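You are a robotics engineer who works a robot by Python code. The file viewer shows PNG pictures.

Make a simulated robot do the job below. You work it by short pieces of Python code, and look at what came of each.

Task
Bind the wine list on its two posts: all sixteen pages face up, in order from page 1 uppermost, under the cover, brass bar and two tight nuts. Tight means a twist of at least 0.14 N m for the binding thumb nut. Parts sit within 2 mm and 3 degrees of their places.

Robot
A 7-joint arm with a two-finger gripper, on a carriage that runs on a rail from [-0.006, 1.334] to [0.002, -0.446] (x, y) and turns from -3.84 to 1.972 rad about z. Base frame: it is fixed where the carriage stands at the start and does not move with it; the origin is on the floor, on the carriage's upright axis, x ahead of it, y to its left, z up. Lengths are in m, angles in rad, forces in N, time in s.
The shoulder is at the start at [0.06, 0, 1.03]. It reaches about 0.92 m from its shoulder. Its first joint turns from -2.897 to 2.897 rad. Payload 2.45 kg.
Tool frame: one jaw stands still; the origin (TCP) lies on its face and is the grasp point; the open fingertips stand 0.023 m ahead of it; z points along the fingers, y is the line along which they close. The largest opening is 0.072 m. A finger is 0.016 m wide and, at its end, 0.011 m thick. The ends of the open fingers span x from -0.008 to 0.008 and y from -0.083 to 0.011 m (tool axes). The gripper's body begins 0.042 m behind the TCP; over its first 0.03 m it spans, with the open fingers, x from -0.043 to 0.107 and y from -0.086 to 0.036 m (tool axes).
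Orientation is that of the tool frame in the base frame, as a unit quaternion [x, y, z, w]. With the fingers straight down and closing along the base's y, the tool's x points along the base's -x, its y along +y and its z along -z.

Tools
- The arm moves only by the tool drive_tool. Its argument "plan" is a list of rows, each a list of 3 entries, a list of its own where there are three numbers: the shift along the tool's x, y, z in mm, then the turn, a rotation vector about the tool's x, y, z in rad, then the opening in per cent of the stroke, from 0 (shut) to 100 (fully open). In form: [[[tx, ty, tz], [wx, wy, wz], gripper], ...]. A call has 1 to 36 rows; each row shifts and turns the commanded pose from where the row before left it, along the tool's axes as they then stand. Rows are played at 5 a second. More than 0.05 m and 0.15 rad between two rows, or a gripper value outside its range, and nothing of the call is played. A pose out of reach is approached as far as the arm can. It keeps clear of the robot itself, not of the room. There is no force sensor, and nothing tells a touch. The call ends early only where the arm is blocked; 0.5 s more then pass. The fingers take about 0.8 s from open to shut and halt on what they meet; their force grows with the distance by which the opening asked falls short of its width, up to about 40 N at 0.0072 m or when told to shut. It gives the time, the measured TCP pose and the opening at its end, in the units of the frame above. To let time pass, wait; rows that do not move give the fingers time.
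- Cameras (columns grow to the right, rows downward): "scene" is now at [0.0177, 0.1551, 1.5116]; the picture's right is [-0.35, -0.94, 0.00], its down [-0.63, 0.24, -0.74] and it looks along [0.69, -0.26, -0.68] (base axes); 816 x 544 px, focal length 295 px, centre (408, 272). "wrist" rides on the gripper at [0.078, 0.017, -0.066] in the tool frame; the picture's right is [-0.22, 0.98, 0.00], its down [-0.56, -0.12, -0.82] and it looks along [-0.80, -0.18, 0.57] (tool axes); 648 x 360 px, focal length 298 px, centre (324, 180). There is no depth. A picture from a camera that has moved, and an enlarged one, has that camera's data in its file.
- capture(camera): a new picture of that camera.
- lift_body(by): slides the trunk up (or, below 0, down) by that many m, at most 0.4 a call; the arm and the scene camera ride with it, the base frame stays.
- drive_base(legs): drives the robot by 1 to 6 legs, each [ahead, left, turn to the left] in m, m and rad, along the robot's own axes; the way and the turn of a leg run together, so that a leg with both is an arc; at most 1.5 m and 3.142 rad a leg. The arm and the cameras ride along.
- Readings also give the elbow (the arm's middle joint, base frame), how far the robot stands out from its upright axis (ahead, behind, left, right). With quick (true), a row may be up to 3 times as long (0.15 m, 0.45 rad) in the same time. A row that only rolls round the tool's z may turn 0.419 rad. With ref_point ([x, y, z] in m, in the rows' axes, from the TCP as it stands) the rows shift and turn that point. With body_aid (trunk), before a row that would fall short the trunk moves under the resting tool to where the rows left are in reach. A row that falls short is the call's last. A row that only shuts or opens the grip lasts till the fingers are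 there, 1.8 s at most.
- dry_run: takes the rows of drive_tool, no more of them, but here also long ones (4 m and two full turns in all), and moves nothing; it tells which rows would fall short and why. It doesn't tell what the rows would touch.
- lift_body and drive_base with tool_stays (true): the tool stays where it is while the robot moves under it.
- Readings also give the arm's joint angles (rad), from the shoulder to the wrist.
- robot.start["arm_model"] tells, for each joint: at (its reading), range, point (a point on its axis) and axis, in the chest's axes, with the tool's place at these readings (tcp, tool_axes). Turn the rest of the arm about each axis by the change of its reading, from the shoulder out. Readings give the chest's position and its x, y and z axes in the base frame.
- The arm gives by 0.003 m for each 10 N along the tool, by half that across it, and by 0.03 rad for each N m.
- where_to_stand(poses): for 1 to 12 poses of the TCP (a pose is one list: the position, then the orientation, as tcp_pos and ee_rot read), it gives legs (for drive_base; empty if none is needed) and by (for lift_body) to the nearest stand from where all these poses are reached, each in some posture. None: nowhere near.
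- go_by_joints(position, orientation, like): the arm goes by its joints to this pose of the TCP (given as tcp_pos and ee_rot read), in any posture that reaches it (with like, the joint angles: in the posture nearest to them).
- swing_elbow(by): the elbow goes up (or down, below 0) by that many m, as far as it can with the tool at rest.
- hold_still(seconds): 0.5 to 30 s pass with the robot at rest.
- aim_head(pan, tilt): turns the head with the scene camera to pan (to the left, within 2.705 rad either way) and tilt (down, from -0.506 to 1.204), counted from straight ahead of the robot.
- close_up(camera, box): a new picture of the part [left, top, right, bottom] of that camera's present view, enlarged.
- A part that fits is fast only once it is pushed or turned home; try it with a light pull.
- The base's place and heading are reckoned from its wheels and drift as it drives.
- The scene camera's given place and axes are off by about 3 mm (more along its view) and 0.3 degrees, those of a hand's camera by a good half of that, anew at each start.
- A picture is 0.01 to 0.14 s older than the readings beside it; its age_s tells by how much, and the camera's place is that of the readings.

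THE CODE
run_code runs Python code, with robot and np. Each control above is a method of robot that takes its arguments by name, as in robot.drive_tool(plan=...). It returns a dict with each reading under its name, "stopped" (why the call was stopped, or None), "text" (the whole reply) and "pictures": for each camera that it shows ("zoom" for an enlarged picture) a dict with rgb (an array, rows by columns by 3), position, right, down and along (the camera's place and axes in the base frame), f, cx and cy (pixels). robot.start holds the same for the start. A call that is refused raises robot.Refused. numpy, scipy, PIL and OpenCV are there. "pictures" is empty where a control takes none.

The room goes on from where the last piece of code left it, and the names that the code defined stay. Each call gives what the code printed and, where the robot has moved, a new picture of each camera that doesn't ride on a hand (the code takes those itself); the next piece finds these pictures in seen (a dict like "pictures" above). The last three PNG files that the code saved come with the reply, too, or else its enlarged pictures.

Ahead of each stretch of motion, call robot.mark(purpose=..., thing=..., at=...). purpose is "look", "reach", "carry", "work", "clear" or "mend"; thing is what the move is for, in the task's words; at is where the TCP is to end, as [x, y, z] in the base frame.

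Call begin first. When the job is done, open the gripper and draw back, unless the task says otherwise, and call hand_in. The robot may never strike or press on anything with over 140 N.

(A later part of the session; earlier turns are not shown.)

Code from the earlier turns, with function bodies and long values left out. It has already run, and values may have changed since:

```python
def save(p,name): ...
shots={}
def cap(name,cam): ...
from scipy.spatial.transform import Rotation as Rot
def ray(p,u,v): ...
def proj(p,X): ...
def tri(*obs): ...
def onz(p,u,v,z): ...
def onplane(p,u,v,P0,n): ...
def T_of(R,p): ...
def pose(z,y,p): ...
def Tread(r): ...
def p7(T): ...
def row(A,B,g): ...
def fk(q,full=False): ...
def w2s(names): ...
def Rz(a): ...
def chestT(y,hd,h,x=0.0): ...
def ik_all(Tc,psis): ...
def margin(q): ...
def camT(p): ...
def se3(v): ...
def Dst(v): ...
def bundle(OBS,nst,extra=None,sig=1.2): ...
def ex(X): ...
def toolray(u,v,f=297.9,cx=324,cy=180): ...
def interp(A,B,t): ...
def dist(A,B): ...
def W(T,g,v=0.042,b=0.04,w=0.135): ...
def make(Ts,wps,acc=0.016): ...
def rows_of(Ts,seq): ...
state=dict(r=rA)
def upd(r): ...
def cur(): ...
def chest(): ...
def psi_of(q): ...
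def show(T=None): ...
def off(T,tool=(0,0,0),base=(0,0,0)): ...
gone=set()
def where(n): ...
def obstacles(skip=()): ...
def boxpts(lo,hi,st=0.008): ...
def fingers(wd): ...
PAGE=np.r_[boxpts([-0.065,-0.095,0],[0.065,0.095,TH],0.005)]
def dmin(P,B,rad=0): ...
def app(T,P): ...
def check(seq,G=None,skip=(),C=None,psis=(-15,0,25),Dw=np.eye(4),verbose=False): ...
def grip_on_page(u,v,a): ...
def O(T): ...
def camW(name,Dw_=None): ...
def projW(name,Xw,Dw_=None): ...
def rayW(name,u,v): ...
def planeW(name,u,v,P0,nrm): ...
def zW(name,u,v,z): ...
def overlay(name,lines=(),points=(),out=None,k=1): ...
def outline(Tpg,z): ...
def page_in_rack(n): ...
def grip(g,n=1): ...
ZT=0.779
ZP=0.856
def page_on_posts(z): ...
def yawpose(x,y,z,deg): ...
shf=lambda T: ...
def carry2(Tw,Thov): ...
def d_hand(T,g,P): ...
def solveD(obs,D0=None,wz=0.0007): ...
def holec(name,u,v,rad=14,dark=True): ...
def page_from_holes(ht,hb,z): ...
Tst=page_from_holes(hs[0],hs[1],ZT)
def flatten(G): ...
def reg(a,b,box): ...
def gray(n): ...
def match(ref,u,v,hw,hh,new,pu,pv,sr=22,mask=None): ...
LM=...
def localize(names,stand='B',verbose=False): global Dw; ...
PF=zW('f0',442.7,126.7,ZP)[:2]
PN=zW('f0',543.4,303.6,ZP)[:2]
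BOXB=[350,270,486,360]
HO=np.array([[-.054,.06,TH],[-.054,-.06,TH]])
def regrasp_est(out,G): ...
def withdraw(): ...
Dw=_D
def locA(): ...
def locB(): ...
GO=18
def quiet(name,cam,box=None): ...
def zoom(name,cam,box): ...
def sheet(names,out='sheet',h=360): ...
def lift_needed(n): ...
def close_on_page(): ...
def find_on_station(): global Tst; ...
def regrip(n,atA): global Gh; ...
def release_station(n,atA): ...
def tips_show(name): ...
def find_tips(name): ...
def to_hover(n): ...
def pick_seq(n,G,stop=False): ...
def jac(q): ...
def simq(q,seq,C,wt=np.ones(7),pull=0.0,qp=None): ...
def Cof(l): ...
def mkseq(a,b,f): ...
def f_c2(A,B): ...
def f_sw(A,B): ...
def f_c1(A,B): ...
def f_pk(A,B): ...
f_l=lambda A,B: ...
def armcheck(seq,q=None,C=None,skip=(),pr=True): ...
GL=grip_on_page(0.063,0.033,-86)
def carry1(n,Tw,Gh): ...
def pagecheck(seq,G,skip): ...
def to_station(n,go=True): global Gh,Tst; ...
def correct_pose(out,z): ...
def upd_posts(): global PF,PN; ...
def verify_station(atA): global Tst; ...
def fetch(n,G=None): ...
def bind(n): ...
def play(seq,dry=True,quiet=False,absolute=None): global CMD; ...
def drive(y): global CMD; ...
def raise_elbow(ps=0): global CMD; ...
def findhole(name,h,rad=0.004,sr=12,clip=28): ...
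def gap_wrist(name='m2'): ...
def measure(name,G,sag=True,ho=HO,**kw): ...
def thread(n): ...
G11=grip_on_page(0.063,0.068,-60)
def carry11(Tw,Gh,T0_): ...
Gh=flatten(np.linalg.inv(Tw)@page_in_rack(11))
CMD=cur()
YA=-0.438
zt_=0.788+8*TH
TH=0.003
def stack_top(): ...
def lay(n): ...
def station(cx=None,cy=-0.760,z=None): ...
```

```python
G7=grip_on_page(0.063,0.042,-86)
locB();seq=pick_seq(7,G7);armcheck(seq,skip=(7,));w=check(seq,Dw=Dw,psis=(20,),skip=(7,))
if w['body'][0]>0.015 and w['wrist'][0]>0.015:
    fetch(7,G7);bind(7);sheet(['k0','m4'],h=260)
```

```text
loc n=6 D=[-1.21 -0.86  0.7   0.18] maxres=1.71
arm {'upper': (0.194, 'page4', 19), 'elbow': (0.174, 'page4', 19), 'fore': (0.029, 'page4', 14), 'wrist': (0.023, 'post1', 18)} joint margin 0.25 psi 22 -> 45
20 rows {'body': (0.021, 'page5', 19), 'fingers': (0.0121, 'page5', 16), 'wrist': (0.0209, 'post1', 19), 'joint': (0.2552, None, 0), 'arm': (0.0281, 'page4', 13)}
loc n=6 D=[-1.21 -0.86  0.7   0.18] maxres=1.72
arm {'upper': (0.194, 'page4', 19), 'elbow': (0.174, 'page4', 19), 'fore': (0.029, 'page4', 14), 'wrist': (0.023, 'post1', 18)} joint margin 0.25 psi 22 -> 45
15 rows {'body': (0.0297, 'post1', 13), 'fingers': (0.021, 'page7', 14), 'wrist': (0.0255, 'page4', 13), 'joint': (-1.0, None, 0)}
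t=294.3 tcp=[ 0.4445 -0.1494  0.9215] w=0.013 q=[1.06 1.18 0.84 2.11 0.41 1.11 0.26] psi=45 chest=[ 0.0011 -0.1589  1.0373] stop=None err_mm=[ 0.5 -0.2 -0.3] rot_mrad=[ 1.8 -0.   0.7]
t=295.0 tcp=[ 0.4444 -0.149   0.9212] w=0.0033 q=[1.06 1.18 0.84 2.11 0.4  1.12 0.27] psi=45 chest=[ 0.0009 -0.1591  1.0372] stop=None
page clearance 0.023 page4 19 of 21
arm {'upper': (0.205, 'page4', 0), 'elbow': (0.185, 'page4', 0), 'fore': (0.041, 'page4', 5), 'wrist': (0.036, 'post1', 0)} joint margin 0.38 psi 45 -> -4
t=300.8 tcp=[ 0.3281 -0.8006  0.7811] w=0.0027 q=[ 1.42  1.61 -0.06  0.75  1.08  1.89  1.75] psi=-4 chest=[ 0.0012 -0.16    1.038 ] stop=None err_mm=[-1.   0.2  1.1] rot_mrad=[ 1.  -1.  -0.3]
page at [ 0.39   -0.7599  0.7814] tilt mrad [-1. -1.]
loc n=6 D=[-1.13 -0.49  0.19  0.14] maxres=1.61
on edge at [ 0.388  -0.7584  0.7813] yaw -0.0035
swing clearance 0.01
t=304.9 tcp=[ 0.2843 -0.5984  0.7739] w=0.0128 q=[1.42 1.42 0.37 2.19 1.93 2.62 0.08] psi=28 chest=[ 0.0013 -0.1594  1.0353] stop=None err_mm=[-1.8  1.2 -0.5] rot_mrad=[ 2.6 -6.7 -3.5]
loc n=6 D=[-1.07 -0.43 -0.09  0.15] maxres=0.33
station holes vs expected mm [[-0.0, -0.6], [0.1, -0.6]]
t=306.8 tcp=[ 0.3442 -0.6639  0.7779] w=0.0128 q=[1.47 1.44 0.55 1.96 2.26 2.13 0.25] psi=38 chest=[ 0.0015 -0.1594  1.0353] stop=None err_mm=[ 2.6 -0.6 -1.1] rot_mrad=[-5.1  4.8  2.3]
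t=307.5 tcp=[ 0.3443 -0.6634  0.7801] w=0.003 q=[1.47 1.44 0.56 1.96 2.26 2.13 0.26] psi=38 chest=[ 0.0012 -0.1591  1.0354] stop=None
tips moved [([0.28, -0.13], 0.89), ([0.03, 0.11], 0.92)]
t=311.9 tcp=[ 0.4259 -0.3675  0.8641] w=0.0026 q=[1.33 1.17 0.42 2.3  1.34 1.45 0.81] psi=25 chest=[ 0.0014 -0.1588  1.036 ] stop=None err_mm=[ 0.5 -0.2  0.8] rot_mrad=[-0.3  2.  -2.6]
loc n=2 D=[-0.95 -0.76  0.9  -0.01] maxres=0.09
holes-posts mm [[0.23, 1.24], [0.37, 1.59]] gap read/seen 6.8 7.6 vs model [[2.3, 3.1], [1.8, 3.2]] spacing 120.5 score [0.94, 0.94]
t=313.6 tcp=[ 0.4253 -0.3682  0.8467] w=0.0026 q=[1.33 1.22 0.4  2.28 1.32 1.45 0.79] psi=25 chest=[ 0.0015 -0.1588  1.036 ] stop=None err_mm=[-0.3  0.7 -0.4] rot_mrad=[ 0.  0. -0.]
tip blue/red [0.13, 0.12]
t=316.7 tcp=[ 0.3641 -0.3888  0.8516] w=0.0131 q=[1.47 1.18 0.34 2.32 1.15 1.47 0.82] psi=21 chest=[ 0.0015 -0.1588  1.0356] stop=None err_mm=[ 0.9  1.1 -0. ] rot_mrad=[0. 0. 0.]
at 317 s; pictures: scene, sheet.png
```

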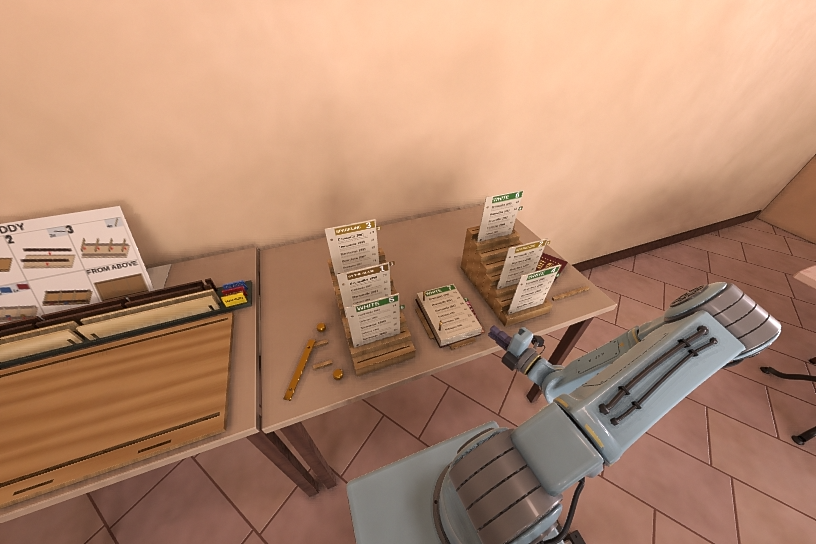

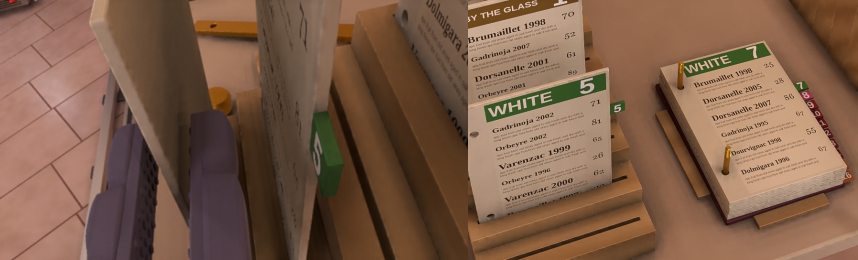

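```python
locB();shots['fB2']=shots['lb0']
def addLM(stand,name,specs): LM[stand]+=[(name,u,v,hw,hh,zW(name,u,v,z)) for u,v,hw,hh,z in specs]
addLM('B','fB2',[(352,458,20,14,0.811),(380,496,20,26,0.805),(95,518,40,18,0.811),(484,404,14,16,0.785),(614,468,18,14,0.785),(400,242,8,14,0.785)])
def fetch_top(n):
    global Gh,Tst
    robot.mark(purpose='reach',thing=f'page {n}',at=list(O(page_in_rack(n)@G11)[:3,3]))
    if state['r']['chest position'][1]>-0.3: drive(YA)
    locA();Tp=page_in_rack(n)@G11;T0_=Dw@cur()
    pre=off(Tp,(0,0.0045,0),(0,0.014,0.06));m=interp(T0_,pre,0.7);m[:3,3]=[0.41,-0.69,1.05]
    wp=[W(m,GO,b=0.08),W(off(pre,base=(-0.07,-0.008,0.014)),GO,b=0.04),W(pre,GO,v=0.03)]
    seq=make(cur(),[dict(w,T=O(w['T'])) for w in wp]);d,Q=armcheck(seq);w=check(seq,Dw=Dw,psis=(20,))
    if d<0.018 or w['fingers'][0]<0.012 or w['body'][0]<0.015: raise RuntimeError('clearance')
    play(seq)
    play(make(cur(),[W(O(off(Tp,(0,0.0045,0),(0,0.012,0.05))),GO,v=0.006,b=0.003),W(O(off(Tp,(0,0.0045,0),(0,0.003,0.012))),GO,v=0.012,b=0.008),W(O(off(Tp,(0,0.001,0))),GO,v=0.008)]))
    zoom('k0','wrist',[200,0,520,220]);close_on_page()
    Tw=Dw@cur();Gh=flatten(np.linalg.inv(Tw)@page_in_rack(n));Ts=station(z=ZT+0.0012)@np.linalg.inv(Gh)
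    up=off(Tw,base=(-0.06,0,0.16));mid=interp(up,Ts,0.5);mid[:3,3]=[0.32,-0.82,1.11]
    wp=[W(off(Tw,base=(0,0,0.045)),0,v=0.018,b=0.01),W(up,0,v=0.036,b=0.03),W(mid,0,b=0.09),W(off(Ts,base=(-0.022,-0.008,0.06)),0,b=0.035),W(off(Ts,base=(-0.002,0,0.016)),0,v=0.03,b=0.008),W(Ts,0,v=0.008)]
    seq=make(cur(),[dict(w,T=O(w['T'])) for w in wp]);d,Q=armcheck(seq,skip=(n,));a=pagecheck(seq[4:-4],Gh,(n,))
    if a<0.012 or d<0.015: raise RuntimeError('clearance')
    robot.mark(purpose='carry',thing=f'page {n}, to the table edge for a regrip at its foot',at=list(seq[-1][0][:3,3]))
    play(seq);verify_station(True)
FF=np.array([-0.0025,-0.0024,0])
fetch_top(6);bind(6);sheet(['k0','m4'],h=260)
```

```text
loc n=5 D=[-1.09 -0.45  0.04  0.17] maxres=1.42
loc n=8 D=[-1.54 -0.51 -1.3  -0.2 ] maxres=2.03
arm {'upper': (0.188, 'page4', 19), 'elbow': (0.173, 'page4', 19), 'fore': (0.12, 'page6', 19), 'wrist': (0.059, 'page6', 19)} joint margin 0.26 psi 21 -> 44
20 rows {'body': (0.0325, 'page6', 19), 'fingers': (0.015, 'page6', 19), 'wrist': (0.0639, 'page6', 19), 'joint': (0.2627, None, 0), 'arm': (0.1102, 'page6', 19)}
t=323.9 tcp=[ 0.6658 -0.5948  1.1275] w=0.0131 q=[ 0.75  1.06  0.83  0.77 -0.4   2.12  0.69] psi=42 chest=[ 0.0011 -0.4375  1.0344] stop=None err_mm=[ 1.9  2.1 -0.7] rot_mrad=[-1.5  4.2  2.8]
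t=325.6 tcp=[ 0.6594 -0.6141  1.0692] w=0.0131 q=[ 0.81  1.12  0.84  0.87 -0.39  2.    0.66] psi=43 chest=[ 0.0011 -0.4376  1.0347] stop=None err_mm=[-1.  -3.2  1. ] rot_mrad=[ 3.6 -5.8  0.3]
t=326.3 tcp=[ 0.6593 -0.614   1.0692] w=0.003 q=[ 0.81  1.12  0.84  0.87 -0.39  2.    0.66] psi=43 chest=[ 0.0011 -0.4376  1.0347] stop=None
arm {'upper': (0.179, 'page4', 0), 'elbow': (0.163, 'page4', 0), 'fore': (0.143, 'page2', 0), 'wrist': (0.099, 'table', 26)} joint margin 0.6 psi 43 -> 5
page clearance 0.028 page2 4 of 19
t=332.1 tcp=[ 0.3242 -0.8273  0.7803] w=0.003 q=[1.43 1.34 0.09 1.65 0.61 1.88 1.14] psi=5 chest=[ 0.0024 -0.4373  1.0367] stop=None err_mm=[ 0.5  0.8 -0.1] rot_mrad=[-2.3 -6.8  0.6]
loc n=5 D=[-1.47 -0.47 -1.51 -0.12] maxres=2.03
on edge at [ 0.3863 -0.7592  0.7805] yaw -0.0008
swing clearance 0.005
Traceback (most recent call last):
  File "code66", line 24, in <module>
    fetch_top(6);bind(6);sheet(['k0','m4'],h=260)
                 ~~~~^^^
  File "code50", line 30, in bind
    release_station(n,atA);regrip(n,atA);upd_posts();to_hover(n);thread(n);lay(n)
    ~~~~~~~~~~~~~~~^^^^^^^
  File "code40", line 10, in release_station
    if min(dd[k:])<0.006: raise RuntimeError('swing')
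                          ^^^^^^^^^^^^^^^^^^^^^^^^^^^
RuntimeError: swing
at 332 s; pictures: scene, 473_zoom.png, 477_zoom.png, 478_zoom.png
```

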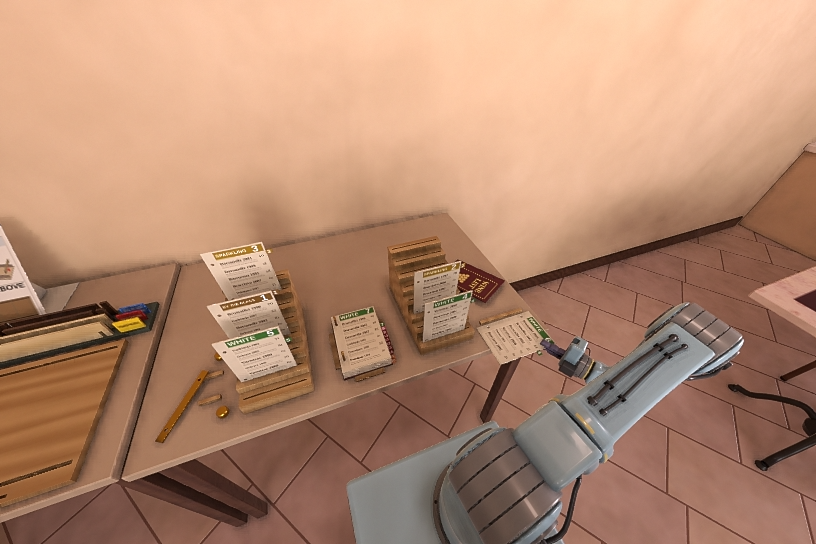

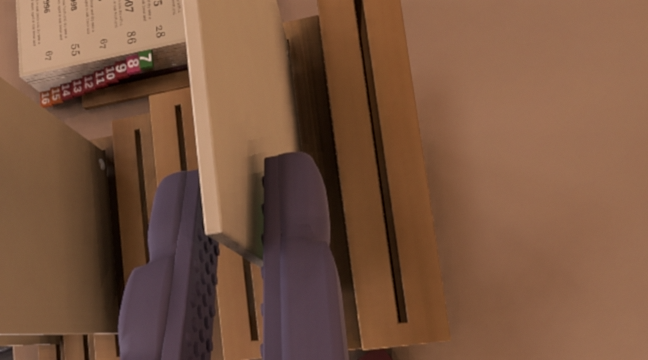

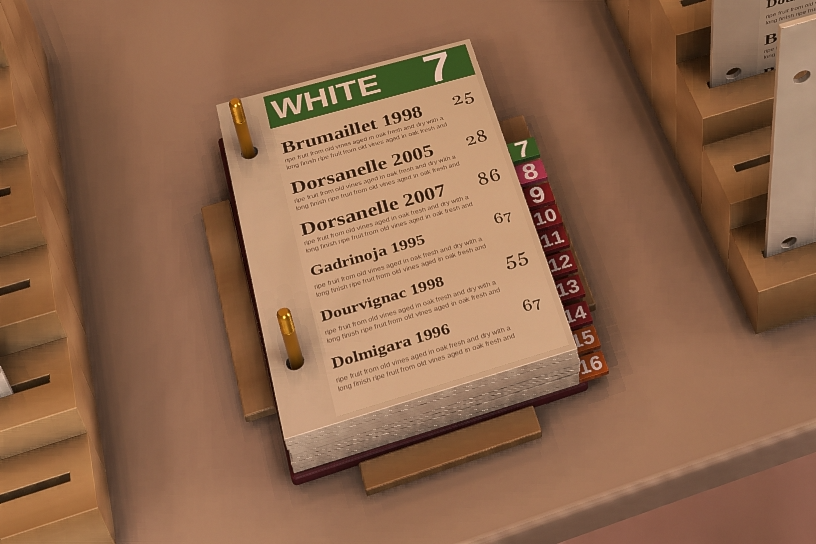

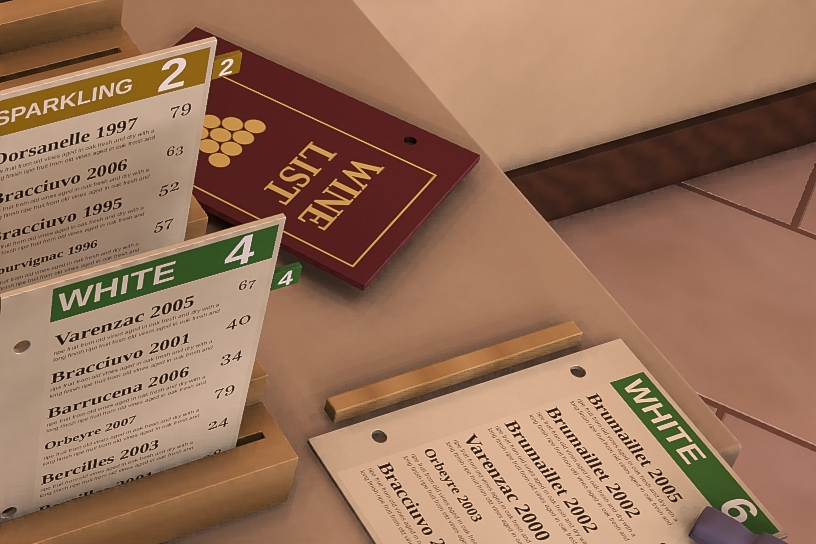

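```python
def release_station(n,atA):
    Tw=Dw@cur();lo=Tw.copy();lo[2,3]=ZT-0.0045
    wp=[W(lo,GO,v=0.004,b=0.001),W(off(lo,(0,0,-0.052)),GO,v=0.025,b=0.012)]
    if atA: wp+=[W(yawpose(0.27,-0.875,ZT-0.0045,-70),GO)]
    else: wp+=[W(yawpose(0.26,-0.70,ZT-0.0045,-40),GO,b=0.05),W(yawpose(0.285,-0.60,ZT-0.0045,-70),GO)]
    T=cur();seq=[(T,GO),(T,GO)]+make(T,[dict(w,T=O(w['T'])) for w in wp]);P=app(Tst,PAGE)
    if n: vt=0.095-(n-0.5)*0.0119;P=np.r_[P,app(Tst,boxpts([0.065,vt-0.009,0],[0.081,vt+0.009,TH],0.004))]
    P[:,2]+=ZT-Tst[2,3]
    dd=[d_hand(Dw@T,g,P)[0] for T,g in seq];k=next(k for k,(T,g) in enumerate(seq) if dist(T,seq[0][0])[0]>0.048)
    print('swing clearance',round(min(dd[k:]),3))
    if min(dd[k:])<0.006: raise RuntimeError('swing')
    robot.mark(purpose='clear',thing=f'page {n}' if n else 'cover',at=list(seq[-1][0][:3,3]));play(seq)
bind(6);sheet(['m3','m4'],h=260)
```

```text
swing clearance 0.017
t=336.9 tcp=[ 0.2723 -0.8746  0.7741] w=0.0125 q=[ 1.65  1.52  0.55  2.22  1.83  2.48 -0.11] psi=43 chest=[ 0.0026 -0.4368  1.0357] stop=None err_mm=[-0.  -0.5 -0.5] rot_mrad=[1.3 8.9 2. ]
loc n=12 D=[-1.36 -0.11 -0.14  0.54] maxres=7.89
station holes vs expected mm [[0.9, -0.7], [0.6, -0.6]]
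t=341.5 tcp=[ 0.3418 -0.6659  0.7764] w=0.0125 q=[1.58 1.52 0.68 1.95 2.19 2.08 0.14] psi=48 chest=[ 0.0016 -0.1596  1.0359] stop=None err_mm=[ 1.5 -1.1 -2.3] rot_mrad=[ 1.1  1.6 -2.4]
t=342.3 tcp=[ 0.3406 -0.6655  0.7803] w=0.003 q=[1.58 1.52 0.68 1.96 2.18 2.08 0.14] psi=48 chest=[ 0.0013 -0.1593  1.036 ] stop=None
tips moved [([-0.13, 0.24], 0.93), ([-0.02, 0.06], 0.85)]
t=346.8 tcp=[ 0.4277 -0.3716  0.8621] w=0.0026 q=[1.45 1.23 0.55 2.29 1.37 1.26 0.86] psi=34 chest=[ 0.0015 -0.1596  1.0357] stop=None err_mm=[ 1.3 -0.7 -0.9] rot_mrad=[-1.5  2.8  3. ]
loc n=8 D=[-0.99 -2.13  4.53  0.63] maxres=6.50
holes-posts mm [[0.06, -0.83], [-0.08, -1.68]] gap read/seen 5.2 4.9 vs model [[1.6, 1.1], [0.9, 1.2]] spacing 120.7 score [0.94, 0.93]
t=348.5 tcp=[ 0.4249 -0.3702  0.847 ] w=0.0026 q=[1.44 1.27 0.54 2.28 1.38 1.27 0.83] psi=34 chest=[ 0.0016 -0.1596  1.0357] stop=None err_mm=[-2.1 -0.5 -0.7] rot_mrad=[-0.4  2.  -1.2]
tip blue/red [0.14, 0.13]
t=351.3 tcp=[ 0.3642 -0.3899  0.8526] w=0.0128 q=[1.59 1.23 0.47 2.33 1.19 1.28 0.88] psi=29 chest=[ 0.0007 -0.1588  1.0359] stop=None err_mm=[-0.7  0.4  0.6] rot_mrad=[0. 0. 0.]
at 351 s; pictures: scene, sheet.png
```

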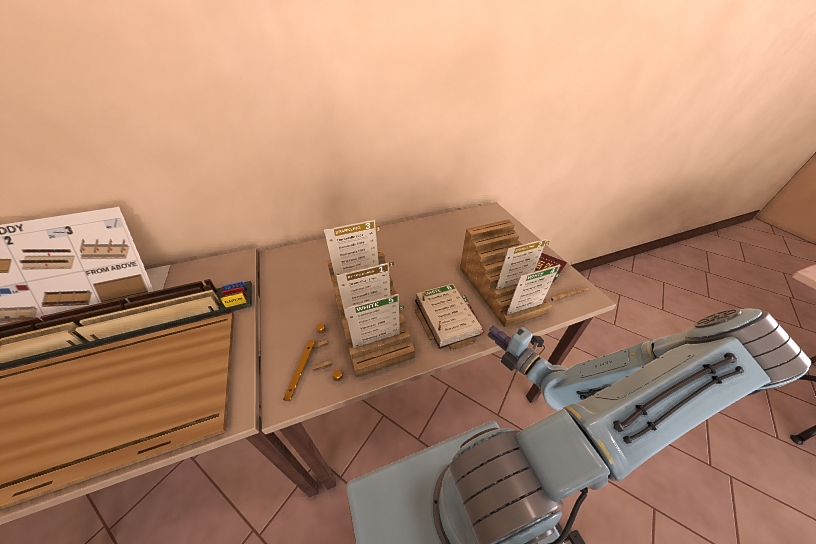

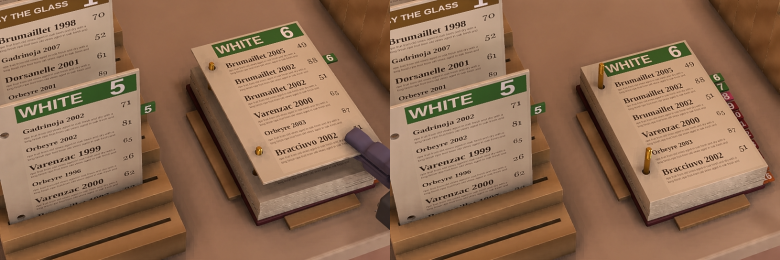

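```python
def localize(names,stand='B',verbose=False):
    global Dw
    obs=[]
    for ref,u,v,hw,hh,P in LM[stand]:
        for n in names:
            pu,pv=projW(n,P)
            if not(hw<pu<816-hw and hh<pv<544-hh): continue
            m=match(ref,u,v,hw,hh,n,pu,pv)
            if m and m[2]>0.88: obs.append((n,m[0],m[1],P));break
    while True:
        if len(obs)<2: raise RuntimeError('too few landmarks')
        Dn,s=solveD(obs);rr=np.abs(s.fun[:-2]).reshape(-1,2).max(1)
        if verbose: print(rr.round(1))
        if rr.max()<1.2 or len(obs)<4: break
        obs.pop(int(rr.argmax()))
    Dw=Dn;print(f'loc n={len(obs)} D={(s.x*1000).round(2)} maxres={rr.max():.2f}');return Dn
FF=np.array([-0.0022,-0.002,0])
G5=grip_on_page(0.063,0.026,-86)
locB();seq=pick_seq(5,G5);d,Q=armcheck(seq,skip=(5,));w=check(seq,Dw=Dw,psis=(20,),skip=(5,))
if w['body'][0]>0.015 and w['wrist'][0]>0.015 and d>0.018:
    fetch(5,G5);bind(5);sheet(['k0','m4'],h=260)
```

```text
loc n=9 D=[-1.02 -0.48  0.04  0.09] maxres=0.36
arm {'upper': (0.171, 'page4', 19), 'elbow': (0.151, 'page4', 19), 'fore': (0.018, 'page4', 14), 'wrist': (0.027, 'post1', 19)} joint margin 0.25 psi 31 -> 52
20 rows {'body': (0.0277, 'stepL3', 19), 'fingers': (0.0426, 'stack', 0), 'wrist': (0.0221, 'page4', 12), 'joint': (0.2463, None, 0), 'arm': (0.025, 'page4', 12)}
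at 351 s; pictures: 502_zoom.png, 503_zoom.png
```

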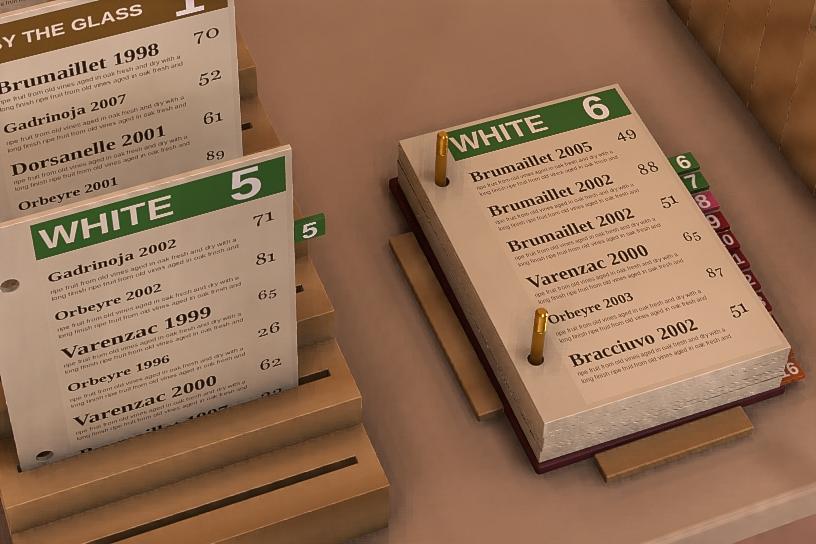

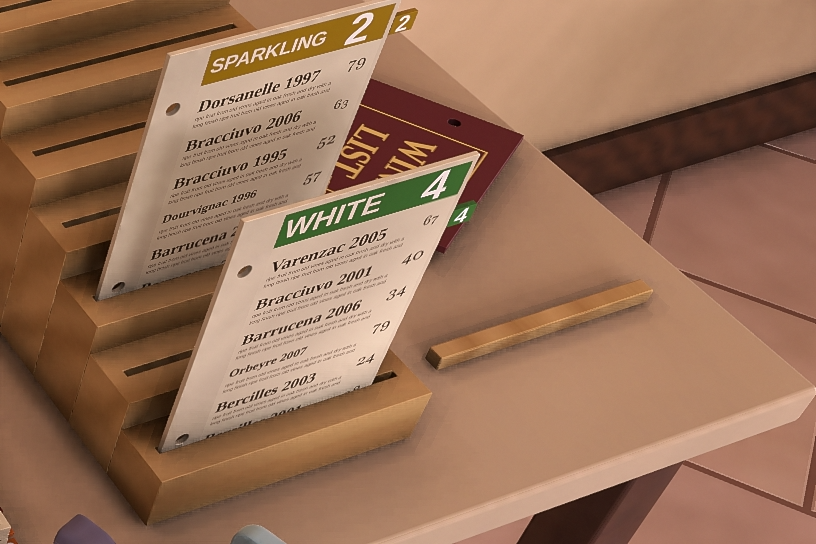

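```python
robot.mark(purpose='reach',thing='page 5',at=list(O(page_in_rack(5)@G5)[:3,3]))
raise_elbow(5);fetch(5,G5);bind(5);sheet(['k0','m4'],h=260)
```

```text
elbow by 0.034
t=352.4 tcp=[ 0.3637 -0.3906  0.8519] w=0.0128 q=[1.36 1.16 0.22 2.32 1.12 1.63 0.75] psi=14 chest=[ 0.0008 -0.1588  1.0362] stop=None
loc n=11 D=[-1.13 -0.34 -0.22  0.22] maxres=0.80
arm {'upper': (0.194, 'page4', 19), 'elbow': (0.174, 'page4', 19), 'fore': (0.024, 'page4', 13), 'wrist': (0.027, 'post1', 19)} joint margin 0.25 psi 15 -> 38
15 rows {'body': (0.0315, 'post1', 12), 'fingers': (0.021, 'page5', 14), 'wrist': (0.0221, 'page4', 12), 'joint': (-1.0, None, 0)}
t=356.9 tcp=[ 0.48   -0.1481  0.9254] w=0.0128 q=[0.92 1.11 0.72 2.   0.48 1.27 0.16] psi=37 chest=[ 0.     -0.1593  1.0349] stop=None err_mm=[ 0.2  1.3 -0.4] rot_mrad=[ 2.8 -1.1 -3.2]
t=357.6 tcp=[ 0.4796 -0.1482  0.9254] w=0.003 q=[0.92 1.11 0.72 2.   0.47 1.27 0.17] psi=37 chest=[ 0.     -0.1592  1.0349] stop=None
page clearance 0.023 page4 20 of 22
arm {'upper': (0.207, 'page4', 0), 'elbow': (0.187, 'page4', 0), 'fore': (0.036, 'page4', 6), 'wrist': (0.036, 'page4', 6)} joint margin 0.41 psi 37 -> -20
t=363.5 tcp=[ 0.3319 -0.7873  0.7802] w=0.0027 q=[ 1.3   1.58 -0.33  0.88  1.23  2.09  1.6 ] psi=-20 chest=[ 0.0001 -0.1592  1.0344] stop=None err_mm=[ 1.5 -2.1  0.2] rot_mrad=[ 0.1 -2.   1.8]
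page at [ 0.3925 -0.762   0.7805] tilt mrad [-2.  -0.1]
loc n=10 D=[-1.12 -0.36 -0.14  0.17] maxres=1.12
on edge at [ 0.3899 -0.7589  0.7805] yaw 0.0008
swing clearance 0.005
Traceback (most recent call last):
  File "code69", line 2, in <module>
    raise_elbow(5);fetch(5,G5);bind(5);sheet(['k0','m4'],h=260)
                               ~~~~^^^
  File "code50", line 30, in bind
    release_station(n,atA);regrip(n,atA);upd_posts();to_hover(n);thread(n);lay(n)
    ~~~~~~~~~~~~~~~^^^^^^^
  File "code67", line 11, in release_station
    if min(dd[k:])<0.006: raise RuntimeError('swing')
                          ^^^^^^^^^^^^^^^^^^^^^^^^^^^
RuntimeError: swing
at 364 s; pictures: scene, 509_zoom.png, 513_zoom.png, 514_zoom.png
```

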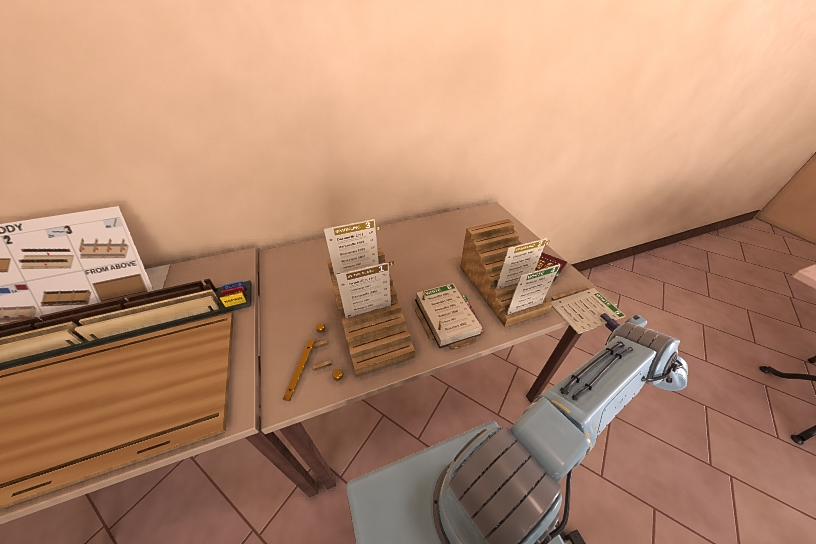

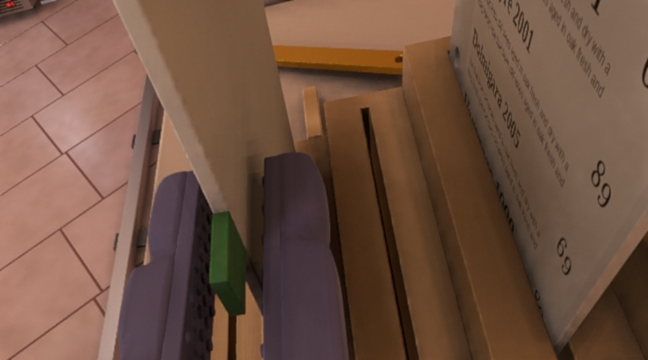

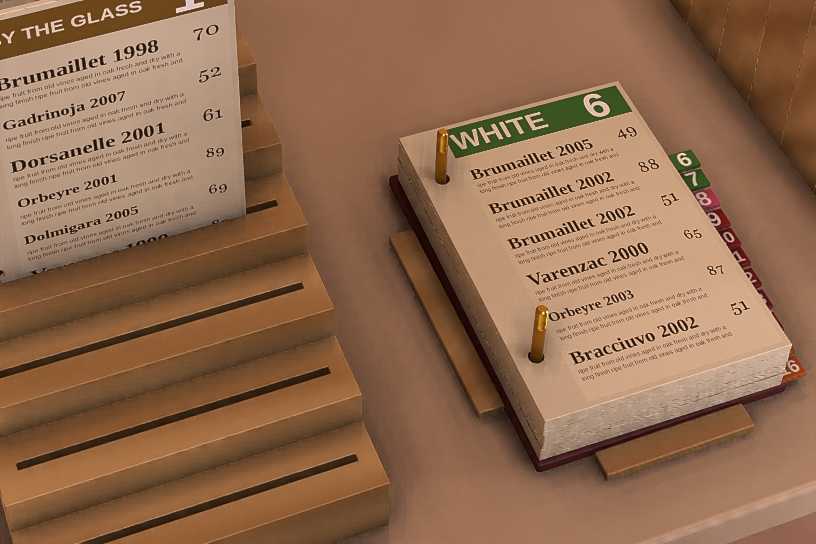

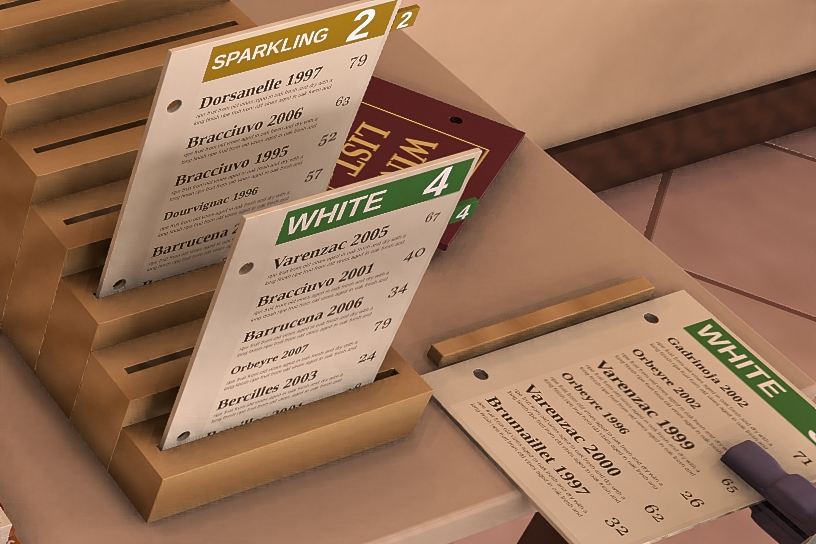

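```python
def release_station(n,atA,back=0.058):
    Tw=Dw@cur();lo=Tw.copy();lo[2,3]=ZT-0.0045
    wp=[W(lo,GO,v=0.004,b=0.001),W(off(lo,(0,0,-back)),GO,v=0.025,b=0.01)]
    if atA: wp+=[W(yawpose(0.268,-0.875,ZT-0.0045,-70),GO)]
    else: wp+=[W(yawpose(0.26,-0.70,ZT-0.0045,-40),GO,b=0.05),W(yawpose(0.285,-0.60,ZT-0.0045,-70),GO)]
    T=cur();seq=[(T,GO),(T,GO)]+make(T,[dict(w,T=O(w['T'])) for w in wp]);P=app(Tst,PAGE)
    if n: vt=0.095-(n-0.5)*0.0119;P=np.r_[P,app(Tst,boxpts([0.065,vt-0.009,0],[0.081,vt+0.009,TH],0.004))]
    P[:,2]+=ZT-Tst[2,3]
    dd=[d_hand(Dw@T,g,P)[0] for T,g in seq];k=next(k for k,(T,g) in enumerate(seq) if dist(T,seq[0][0])[0]>0.052)
    print('swing clearance',round(min(dd[k:]),3))
    if min(dd[k:])<0.006: raise RuntimeError('swing')
    robot.mark(purpose='clear',thing=f'page {n}' if n else 'cover',at=list(seq[-1][0][:3,3]));play(seq)
bind(5);sheet(['m3','m4'],h=260)
```

```text
swing clearance 0.016
t=367.7 tcp=[ 0.2855 -0.6002  0.7737] w=0.0129 q=[1.13 1.35 0.09 2.19 2.19 2.62 0.46] psi=7 chest=[ 0.001  -0.1597  1.0355] stop=None err_mm=[-0.7 -0.6 -0.6] rot_mrad=[-2.  -4.7 -0.8]
loc n=11 D=[-1.09 -0.35 -0.13  0.29] maxres=0.64
Traceback (most recent call last):
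  File "code70", line 13, in <module>
    bind(5);sheet(['m3','m4'],h=260)
    ~~~~^^^
  File "code50", line 30, in bind
    release_station(n,atA);regrip(n,atA);upd_posts();to_hover(n);thread(n);lay(n)
                           ~~~~~~^^^^^^^
  File "code39", line 26, in regrip
    locB();find_on_station();T2=Tst@G2
           ~~~~~~~~~~~~~~~^^
  File "code39", line 17, in find_on_station
    if c is None or not 13<c[3]<19: raise RuntimeError(f'station hole {c}')
                                    ^^^^^^^^^^^^^^^^^^^^^^^^^^^^^^^^^^^^^^^
RuntimeError: station hole None
at 368 s; pictures: scene, 518_zoom.png, 519_zoom.png
```

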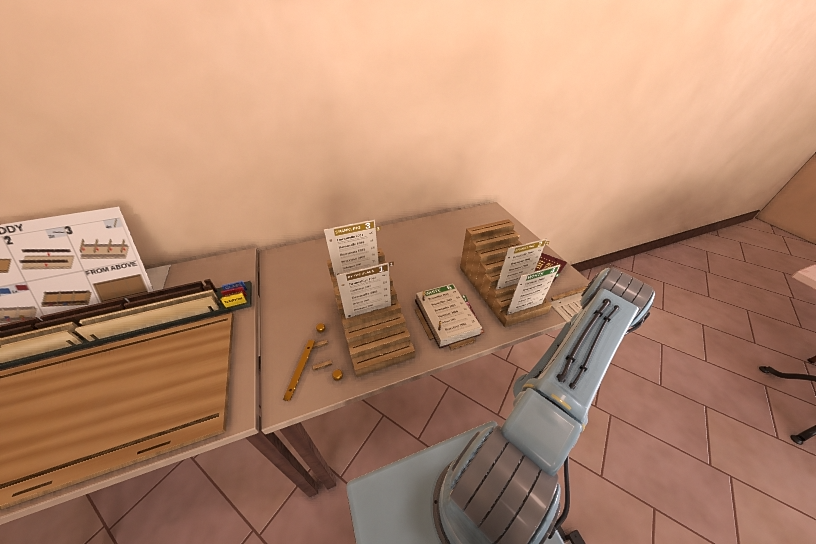

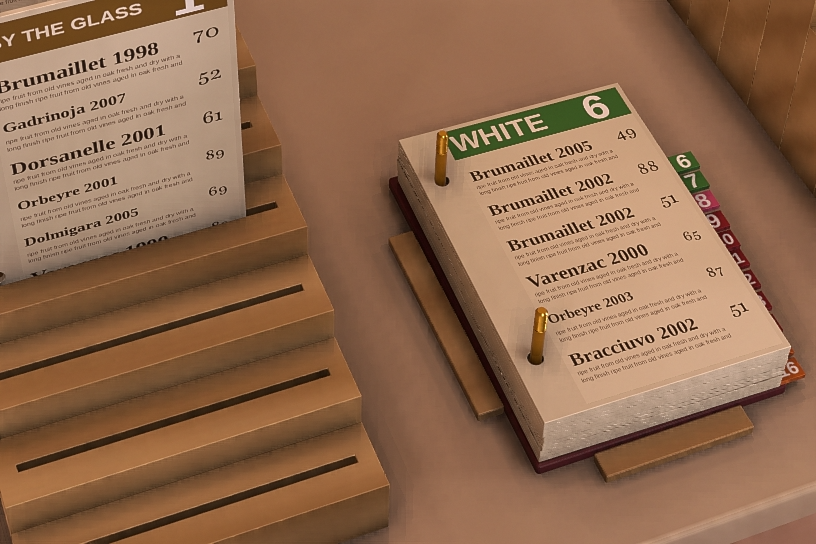

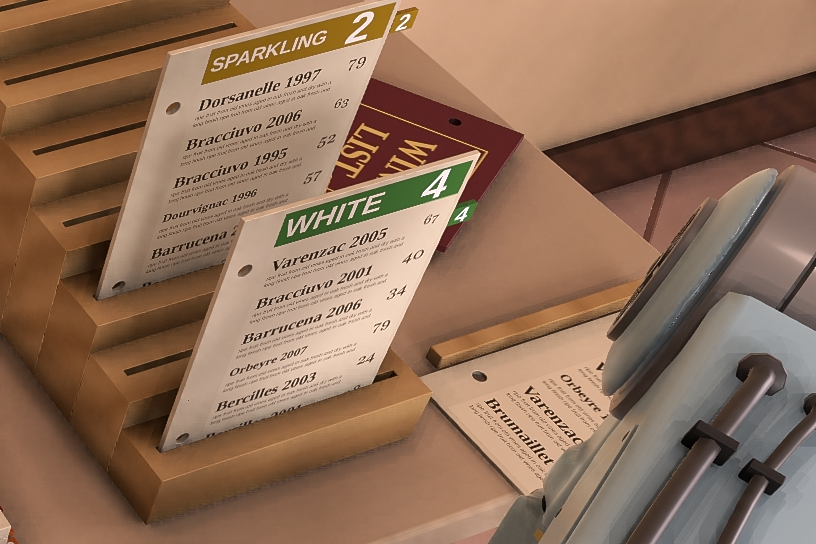

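```python
def find_on_station():
    global Tst
    T_=Tst.copy();T_[2,3]=ZT;hp=app(T_,HO);f=[findhole('lb1',h) for h in hp];ok=[x[1]>0.6 for x in f]
    dv=np.array([x[0]-h for x,h in zip(f,hp)]);print('station holes vs expected mm',(dv[:,:2]*1000).round(1).tolist(),[round(x[1],2) for x in f])
    if not ok[1] or np.abs(dv[ok]).max()>0.005: raise RuntimeError('page moved')
    Tst=page_from_holes(f[0][0],f[1][0],ZT) if ok[0] else off(T_,base=dv[1])
regrip(5,False);upd_posts();to_hover(5);thread(5);lay(5);sheet(['m3','m4'],h=260)
```

```text
loc n=11 D=[-1.04 -0.4  -0.03  0.2 ] maxres=0.69
station holes vs expected mm [[-5.1, 13.8], [0.1, -0.5]] [0.0, 0.84]
t=369.5 tcp=[ 0.3445 -0.6647  0.7786] w=0.0129 q=[1.28 1.35 0.33 1.96 2.42 2.14 0.5 ] psi=22 chest=[ 0.001  -0.1596  1.0355] stop=None err_mm=[ 1.6 -0.6 -0.4] rot_mrad=[ 2.5  1.9 -1.4]
t=370.2 tcp=[ 0.3447 -0.6645  0.7806] w=0.0031 q=[1.28 1.35 0.33 1.96 2.42 2.15 0.5 ] psi=22 chest=[ 0.001  -0.1595  1.0355] stop=None
tips moved [([-0.04, 0.05], 0.91), ([0.03, -0.02], 0.85)]
t=374.7 tcp=[ 0.4263 -0.3664  0.8637] w=0.0028 q=[1.06 1.1  0.12 2.3  1.23 1.84 0.71] psi=7 chest=[ 0.001  -0.1596  1.0354] stop=None err_mm=[0.1 2.5 0.4] rot_mrad=[-3.1  0.5  7.4]
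loc n=7 D=[-0.99 -0.68  0.44  0.1 ] maxres=0.80
holes-posts mm [[0.84, 2.81], [0.68, 2.46]] gap read/seen 6.5 7.4 vs model [[3.9, 1.2], [3.2, 1.8]] spacing 120.7 score [0.95, 0.94]
loc n=7 D=[-0.95 -1.02  0.92 -0.02] maxres=1.02
holes-posts mm [[0.04, -0.35], [-0.1, -0.78]] gap read/seen 4.2 3.5 vs model [[0.1, 0.5], [-0.5, 0.5]] spacing 120.6 score [0.94, 0.94]
t=376.7 tcp=[ 0.4263 -0.3693  0.8466] w=0.0028 q=[1.06 1.15 0.12 2.27 1.22 1.84 0.7 ] psi=7 chest=[ 0.0011 -0.1594  1.0354] stop=None err_mm=[ 0.6  0.1 -1.3] rot_mrad=[ 1.2 -0.8 -3.1]
tip blue/red [0.14, 0.12]
t=379.5 tcp=[ 0.3644 -0.3918  0.8528] w=0.013 q=[1.22 1.13 0.07 2.32 1.05 1.83 0.69] psi=4 chest=[ 0.0016 -0.1598  1.0339] stop=None err_mm=[-0.8  0.  -0. ] rot_mrad=[-24.1  10.    0. ]
at 379 s; pictures: scene, sheet.png
```

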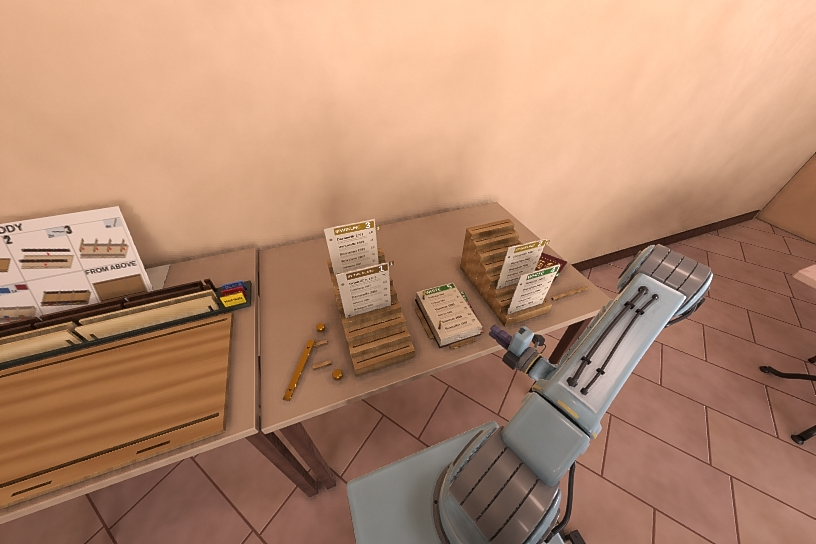

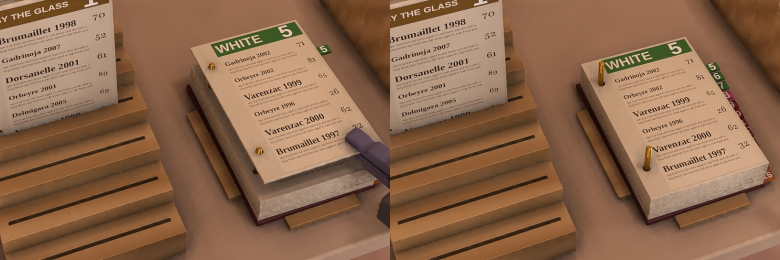

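```python
FF=np.array([-0.0027,-0.0018,0])
print(state['r']['ee_rot'],(Rot.from_matrix(cur()[:3,:3]@CMD[:3,:3].T).as_rotvec()*1000).round(1))
G4=grip_on_page(0.063,0.034,-78)
fetch(4,G4);bind(4);sheet(['k0','m4'],h=260)
```

```text
[0.58, -0.407, 0.406, -0.577] [-5.2  3.9 -1.8]
loc n=6 D=[-1.84 -0.37 -0.77  0.06] maxres=0.61
arm {'upper': (0.299, 'page2', 20), 'elbow': (0.284, 'page2', 20), 'fore': (0.072, 'table', 9), 'wrist': (0.062, 'page2', 20)} joint margin 0.28 psi 6 -> 31
16 rows {'body': (0.0474, 'table', 0), 'fingers': (0.0199, 'page4', 15), 'wrist': (0.0614, 'table', 6), 'joint': (-1.0, None, 0)}
t=386.7 tcp=[ 0.4446 -0.6127  0.9112] w=0.013 q=[ 1.16  1.09  0.62  1.76 -0.01  1.63  0.18] psi=31 chest=[ 0.0012 -0.4384  1.0362] stop=None err_mm=[-0.2 -1.1 -2.7] rot_mrad=[-1.9 -0.7  2.3]
t=387.5 tcp=[ 0.4445 -0.6127  0.9113] w=0.0029 q=[ 1.16  1.09  0.62  1.76 -0.01  1.63  0.18] psi=31 chest=[ 0.0012 -0.4384  1.0362] stop=None
page clearance 0.024 stepR1 0 of 17
arm {'upper': (0.303, 'page2', 0), 'elbow': (0.289, 'page2', 0), 'fore': (0.124, 'page2', 2), 'wrist': (0.063, 'page2', 1)} joint margin 0.53 psi 31 -> -4
t=392.4 tcp=[ 0.3256 -0.7899  0.78  ] w=0.0029 q=[ 1.31  1.3  -0.05  1.97  0.94  1.99  0.79] psi=-3 chest=[ 0.0014 -0.4363  1.0339] stop=None err_mm=[-0.   0.8 -0.1] rot_mrad=[-0.5 -5.1  1.2]
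page at [ 0.3875 -0.7591  0.7804] tilt mrad [-5.1  0.5]
loc n=3 D=[-1.8  -0.17 -1.4   0.13] maxres=0.48
on edge at [ 0.3864 -0.7557  0.7804] yaw -0.0004
swing clearance 0.012
t=396.7 tcp=[ 0.2685 -0.8735  0.7753] w=0.0128 q=[ 1.5   1.44  0.41  2.23  1.84  2.62 -0.02] psi=31 chest=[ 0.0015 -0.4362  1.034 ] stop=None err_mm=[-2.1  0.9  0.9] rot_mrad=[ 3.4  4.9 -5.1]
loc n=11 D=[-1.15 -0.17 -0.55  0.32] maxres=0.53
station holes vs expected mm [[0.8, -0.5], [0.9, -0.6]] [0.88, 0.88]
t=401.1 tcp=[ 0.3396 -0.6616  0.7793] w=0.0128 q=[1.51 1.46 0.6  1.96 2.25 2.1  0.23] psi=41 chest=[ 0.0001 -0.1527  1.0336] stop=None err_mm=[-1.1 -0.8  0.4] rot_mrad=[ 3.4  4.9 -2.9]
t=401.9 tcp=[ 0.3385 -0.6608  0.78  ] w=0.0033 q=[1.51 1.46 0.59 1.96 2.24 2.1  0.23] psi=41 chest=[ 0.     -0.1525  1.0336] stop=None
tips moved [([-0.05, -0.14], 0.88), ([-0.09, -0.04], 0.92)]
t=406.4 tcp=[ 0.4239 -0.3723  0.8623] w=0.0028 q=[1.38 1.18 0.46 2.28 1.32 1.39 0.87] psi=27 chest=[ 0.0005 -0.1526  1.0345] stop=None err_mm=[-1.4  0.4 -0.9] rot_mrad=[2.8 1.5 4.3]
loc n=6 D=[-1.02 -0.52  0.25  0.04] maxres=0.49
holes-posts mm [[-2.24, -0.22], [-2.39, -0.78]] gap read/seen 5.5 6.7 vs model [[2.4, 0.4], [1.7, 0.4]] spacing 120.7 score [0.93, 0.94]
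t=408.2 tcp=[ 0.4266 -0.3723  0.8467] w=0.0028 q=[1.37 1.23 0.45 2.25 1.32 1.39 0.85] psi=28 chest=[ 0.0006 -0.1526  1.0345] stop=None err_mm=[ 0.4 -0.5  0.4] rot_mrad=[ 0.  0. -0.]
tip blue/red [0.14, 0.13]
t=411.1 tcp=[ 0.3646 -0.3946  0.8534] w=0.0128 q=[1.51 1.19 0.39 2.29 1.14 1.4  0.89] psi=24 chest=[ 0.0005 -0.1526  1.0344] stop=None err_mm=[-1.4 -0.1  2.1] rot_mrad=[-2.3  1.6  0. ]
at 411 s; pictures: scene, sheet.png
```

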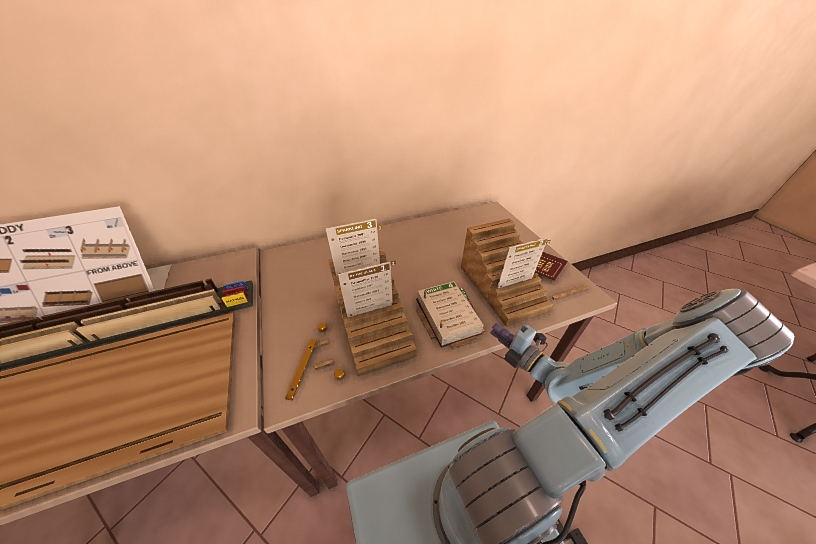

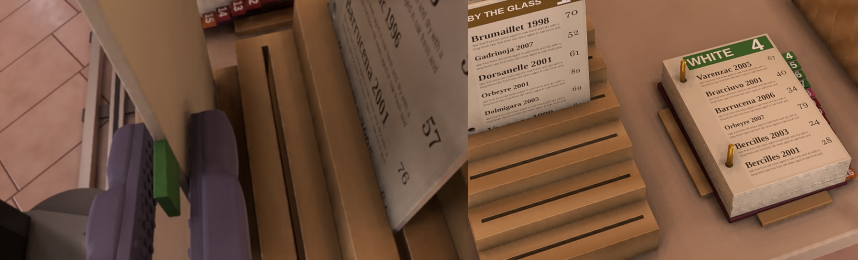

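```python
FF=np.array([-0.0023,-0.0015,0])
G3=grip_on_page(0.063,0.028,-86)
fetch(3,G3);bind(3);sheet(['k0','m4'],h=260)
```

```text
loc n=11 D=[-1.14 -0.53  0.16  0.12] maxres=0.77
arm {'upper': (0.163, 'page2', 17), 'elbow': (0.143, 'page2', 17), 'fore': (0.029, 'page2', 13), 'wrist': (0.032, 'page2', 13)} joint margin 0.25 psi 25 -> 48
17 rows {'body': (0.0535, 'table', 0), 'fingers': (0.019, 'page3', 16), 'wrist': (0.0209, 'page2', 13), 'joint': (-1.0, None, 0)}
t=415.9 tcp=[ 0.6595 -0.1491  1.0268] w=0.0128 q=[0.74 1.18 0.93 1.32 0.24 1.5  0.66] psi=48 chest=[ 0.0002 -0.1537  1.034 ] stop=None err_mm=[-0.4  0.3 -1.1] rot_mrad=[ 2.8 -3.  -0.7]
t=416.6 tcp=[ 0.6581 -0.1514  1.0293] w=0.0033 q=[0.74 1.18 0.92 1.32 0.23 1.51 0.67] psi=47 chest=[ 0.0001 -0.1536  1.034 ] stop=None
page clearance 0.018 page1 6 of 28
arm {'upper': (0.179, 'page2', 0), 'elbow': (0.159, 'page2', 0), 'fore': (0.106, 'page2', 0), 'wrist': (0.079, 'stepL7', 0)} joint margin 0.48 psi 47 -> 6
t=423.8 tcp=[ 0.3258 -0.7877  0.781 ] w=0.0029 q=[1.48 1.58 0.11 0.82 0.96 1.78 1.76] psi=6 chest=[-0.0002 -0.1528  1.034 ] stop=None err_mm=[-1.2  1.2  0.9] rot_mrad=[-1.   1.  -4.9]
page at [ 0.3899 -0.7591  0.781 ] tilt mrad [1. 1.]
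loc n=9 D=[-1.08 -0.18 -0.55  0.12] maxres=0.44
on edge at [ 0.3867 -0.7588  0.781 ] yaw -0.0106
swing clearance 0.028
t=427.9 tcp=[ 0.2853 -0.5994  0.7762] w=0.013 q=[ 1.61  1.51  0.57  2.18  1.9   2.44 -0.07] psi=44 chest=[ 0.0002 -0.1526  1.0367] stop=None err_mm=[-0.9  0.3  1.8] rot_mrad=[ 3.9  2.1 -1.4]
loc n=11 D=[-1.15 -0.25 -0.39  0.25] maxres=0.47
station holes vs expected mm [[1.1, -1.4], [0.6, -0.8]] [0.9, 0.86]
t=429.7 tcp=[ 0.3416 -0.6637  0.7781] w=0.013 q=[1.58 1.52 0.68 1.94 2.2  2.06 0.15] psi=48 chest=[ 0.0001 -0.1526  1.0367] stop=None err_mm=[ 0.1  0.8 -0.9] rot_mrad=[-6.3  3.2  5.4]
t=430.5 tcp=[ 0.3411 -0.6638  0.7789] w=0.0033 q=[1.58 1.52 0.68 1.94 2.2  2.06 0.15] psi=48 chest=[-0.0001 -0.1524  1.0367] stop=None
tips moved [([-0.01, -0.01], 0.84), ([-0.03, 0.08], 0.91)]
t=435.0 tcp=[ 0.4271 -0.3704  0.8635] w=0.0026 q=[1.47 1.22 0.56 2.28 1.36 1.24 0.89] psi=34 chest=[ 0.0009 -0.1528  1.0337] stop=None err_mm=[2.2 0.  0.2] rot_mrad=[-2.  -0.3 -1.2]
loc n=6 D=[-0.99 -0.47  0.23  0.04] maxres=0.47
holes-posts mm [[0.31, -0.84], [0.38, -0.24]] gap read/seen 6.5 8.0 vs model [[0.4, 0.7], [-0.1, 1.2]] spacing 120.5 score [0.93, 0.93]
t=436.6 tcp=[ 0.4241 -0.371   0.846 ] w=0.0026 q=[1.46 1.27 0.55 2.26 1.34 1.25 0.87] psi=34 chest=[ 0.001  -0.1528  1.0337] stop=None err_mm=[-2.7 -1.1 -0.2] rot_mrad=[-0.8 -1.2  1.2]
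tip blue/red [0.14, 0.13]
t=439.2 tcp=[ 0.363  -0.3917  0.8515] w=0.0128 q=[1.6  1.23 0.48 2.3  1.16 1.27 0.93] psi=30 chest=[ 0.001  -0.1538  1.0326] stop=None err_mm=[-0.8  1.1 -2.7] rot_mrad=[ 1.2 -0.8 -3.1]
at 439 s; pictures: scene, sheet.png
```

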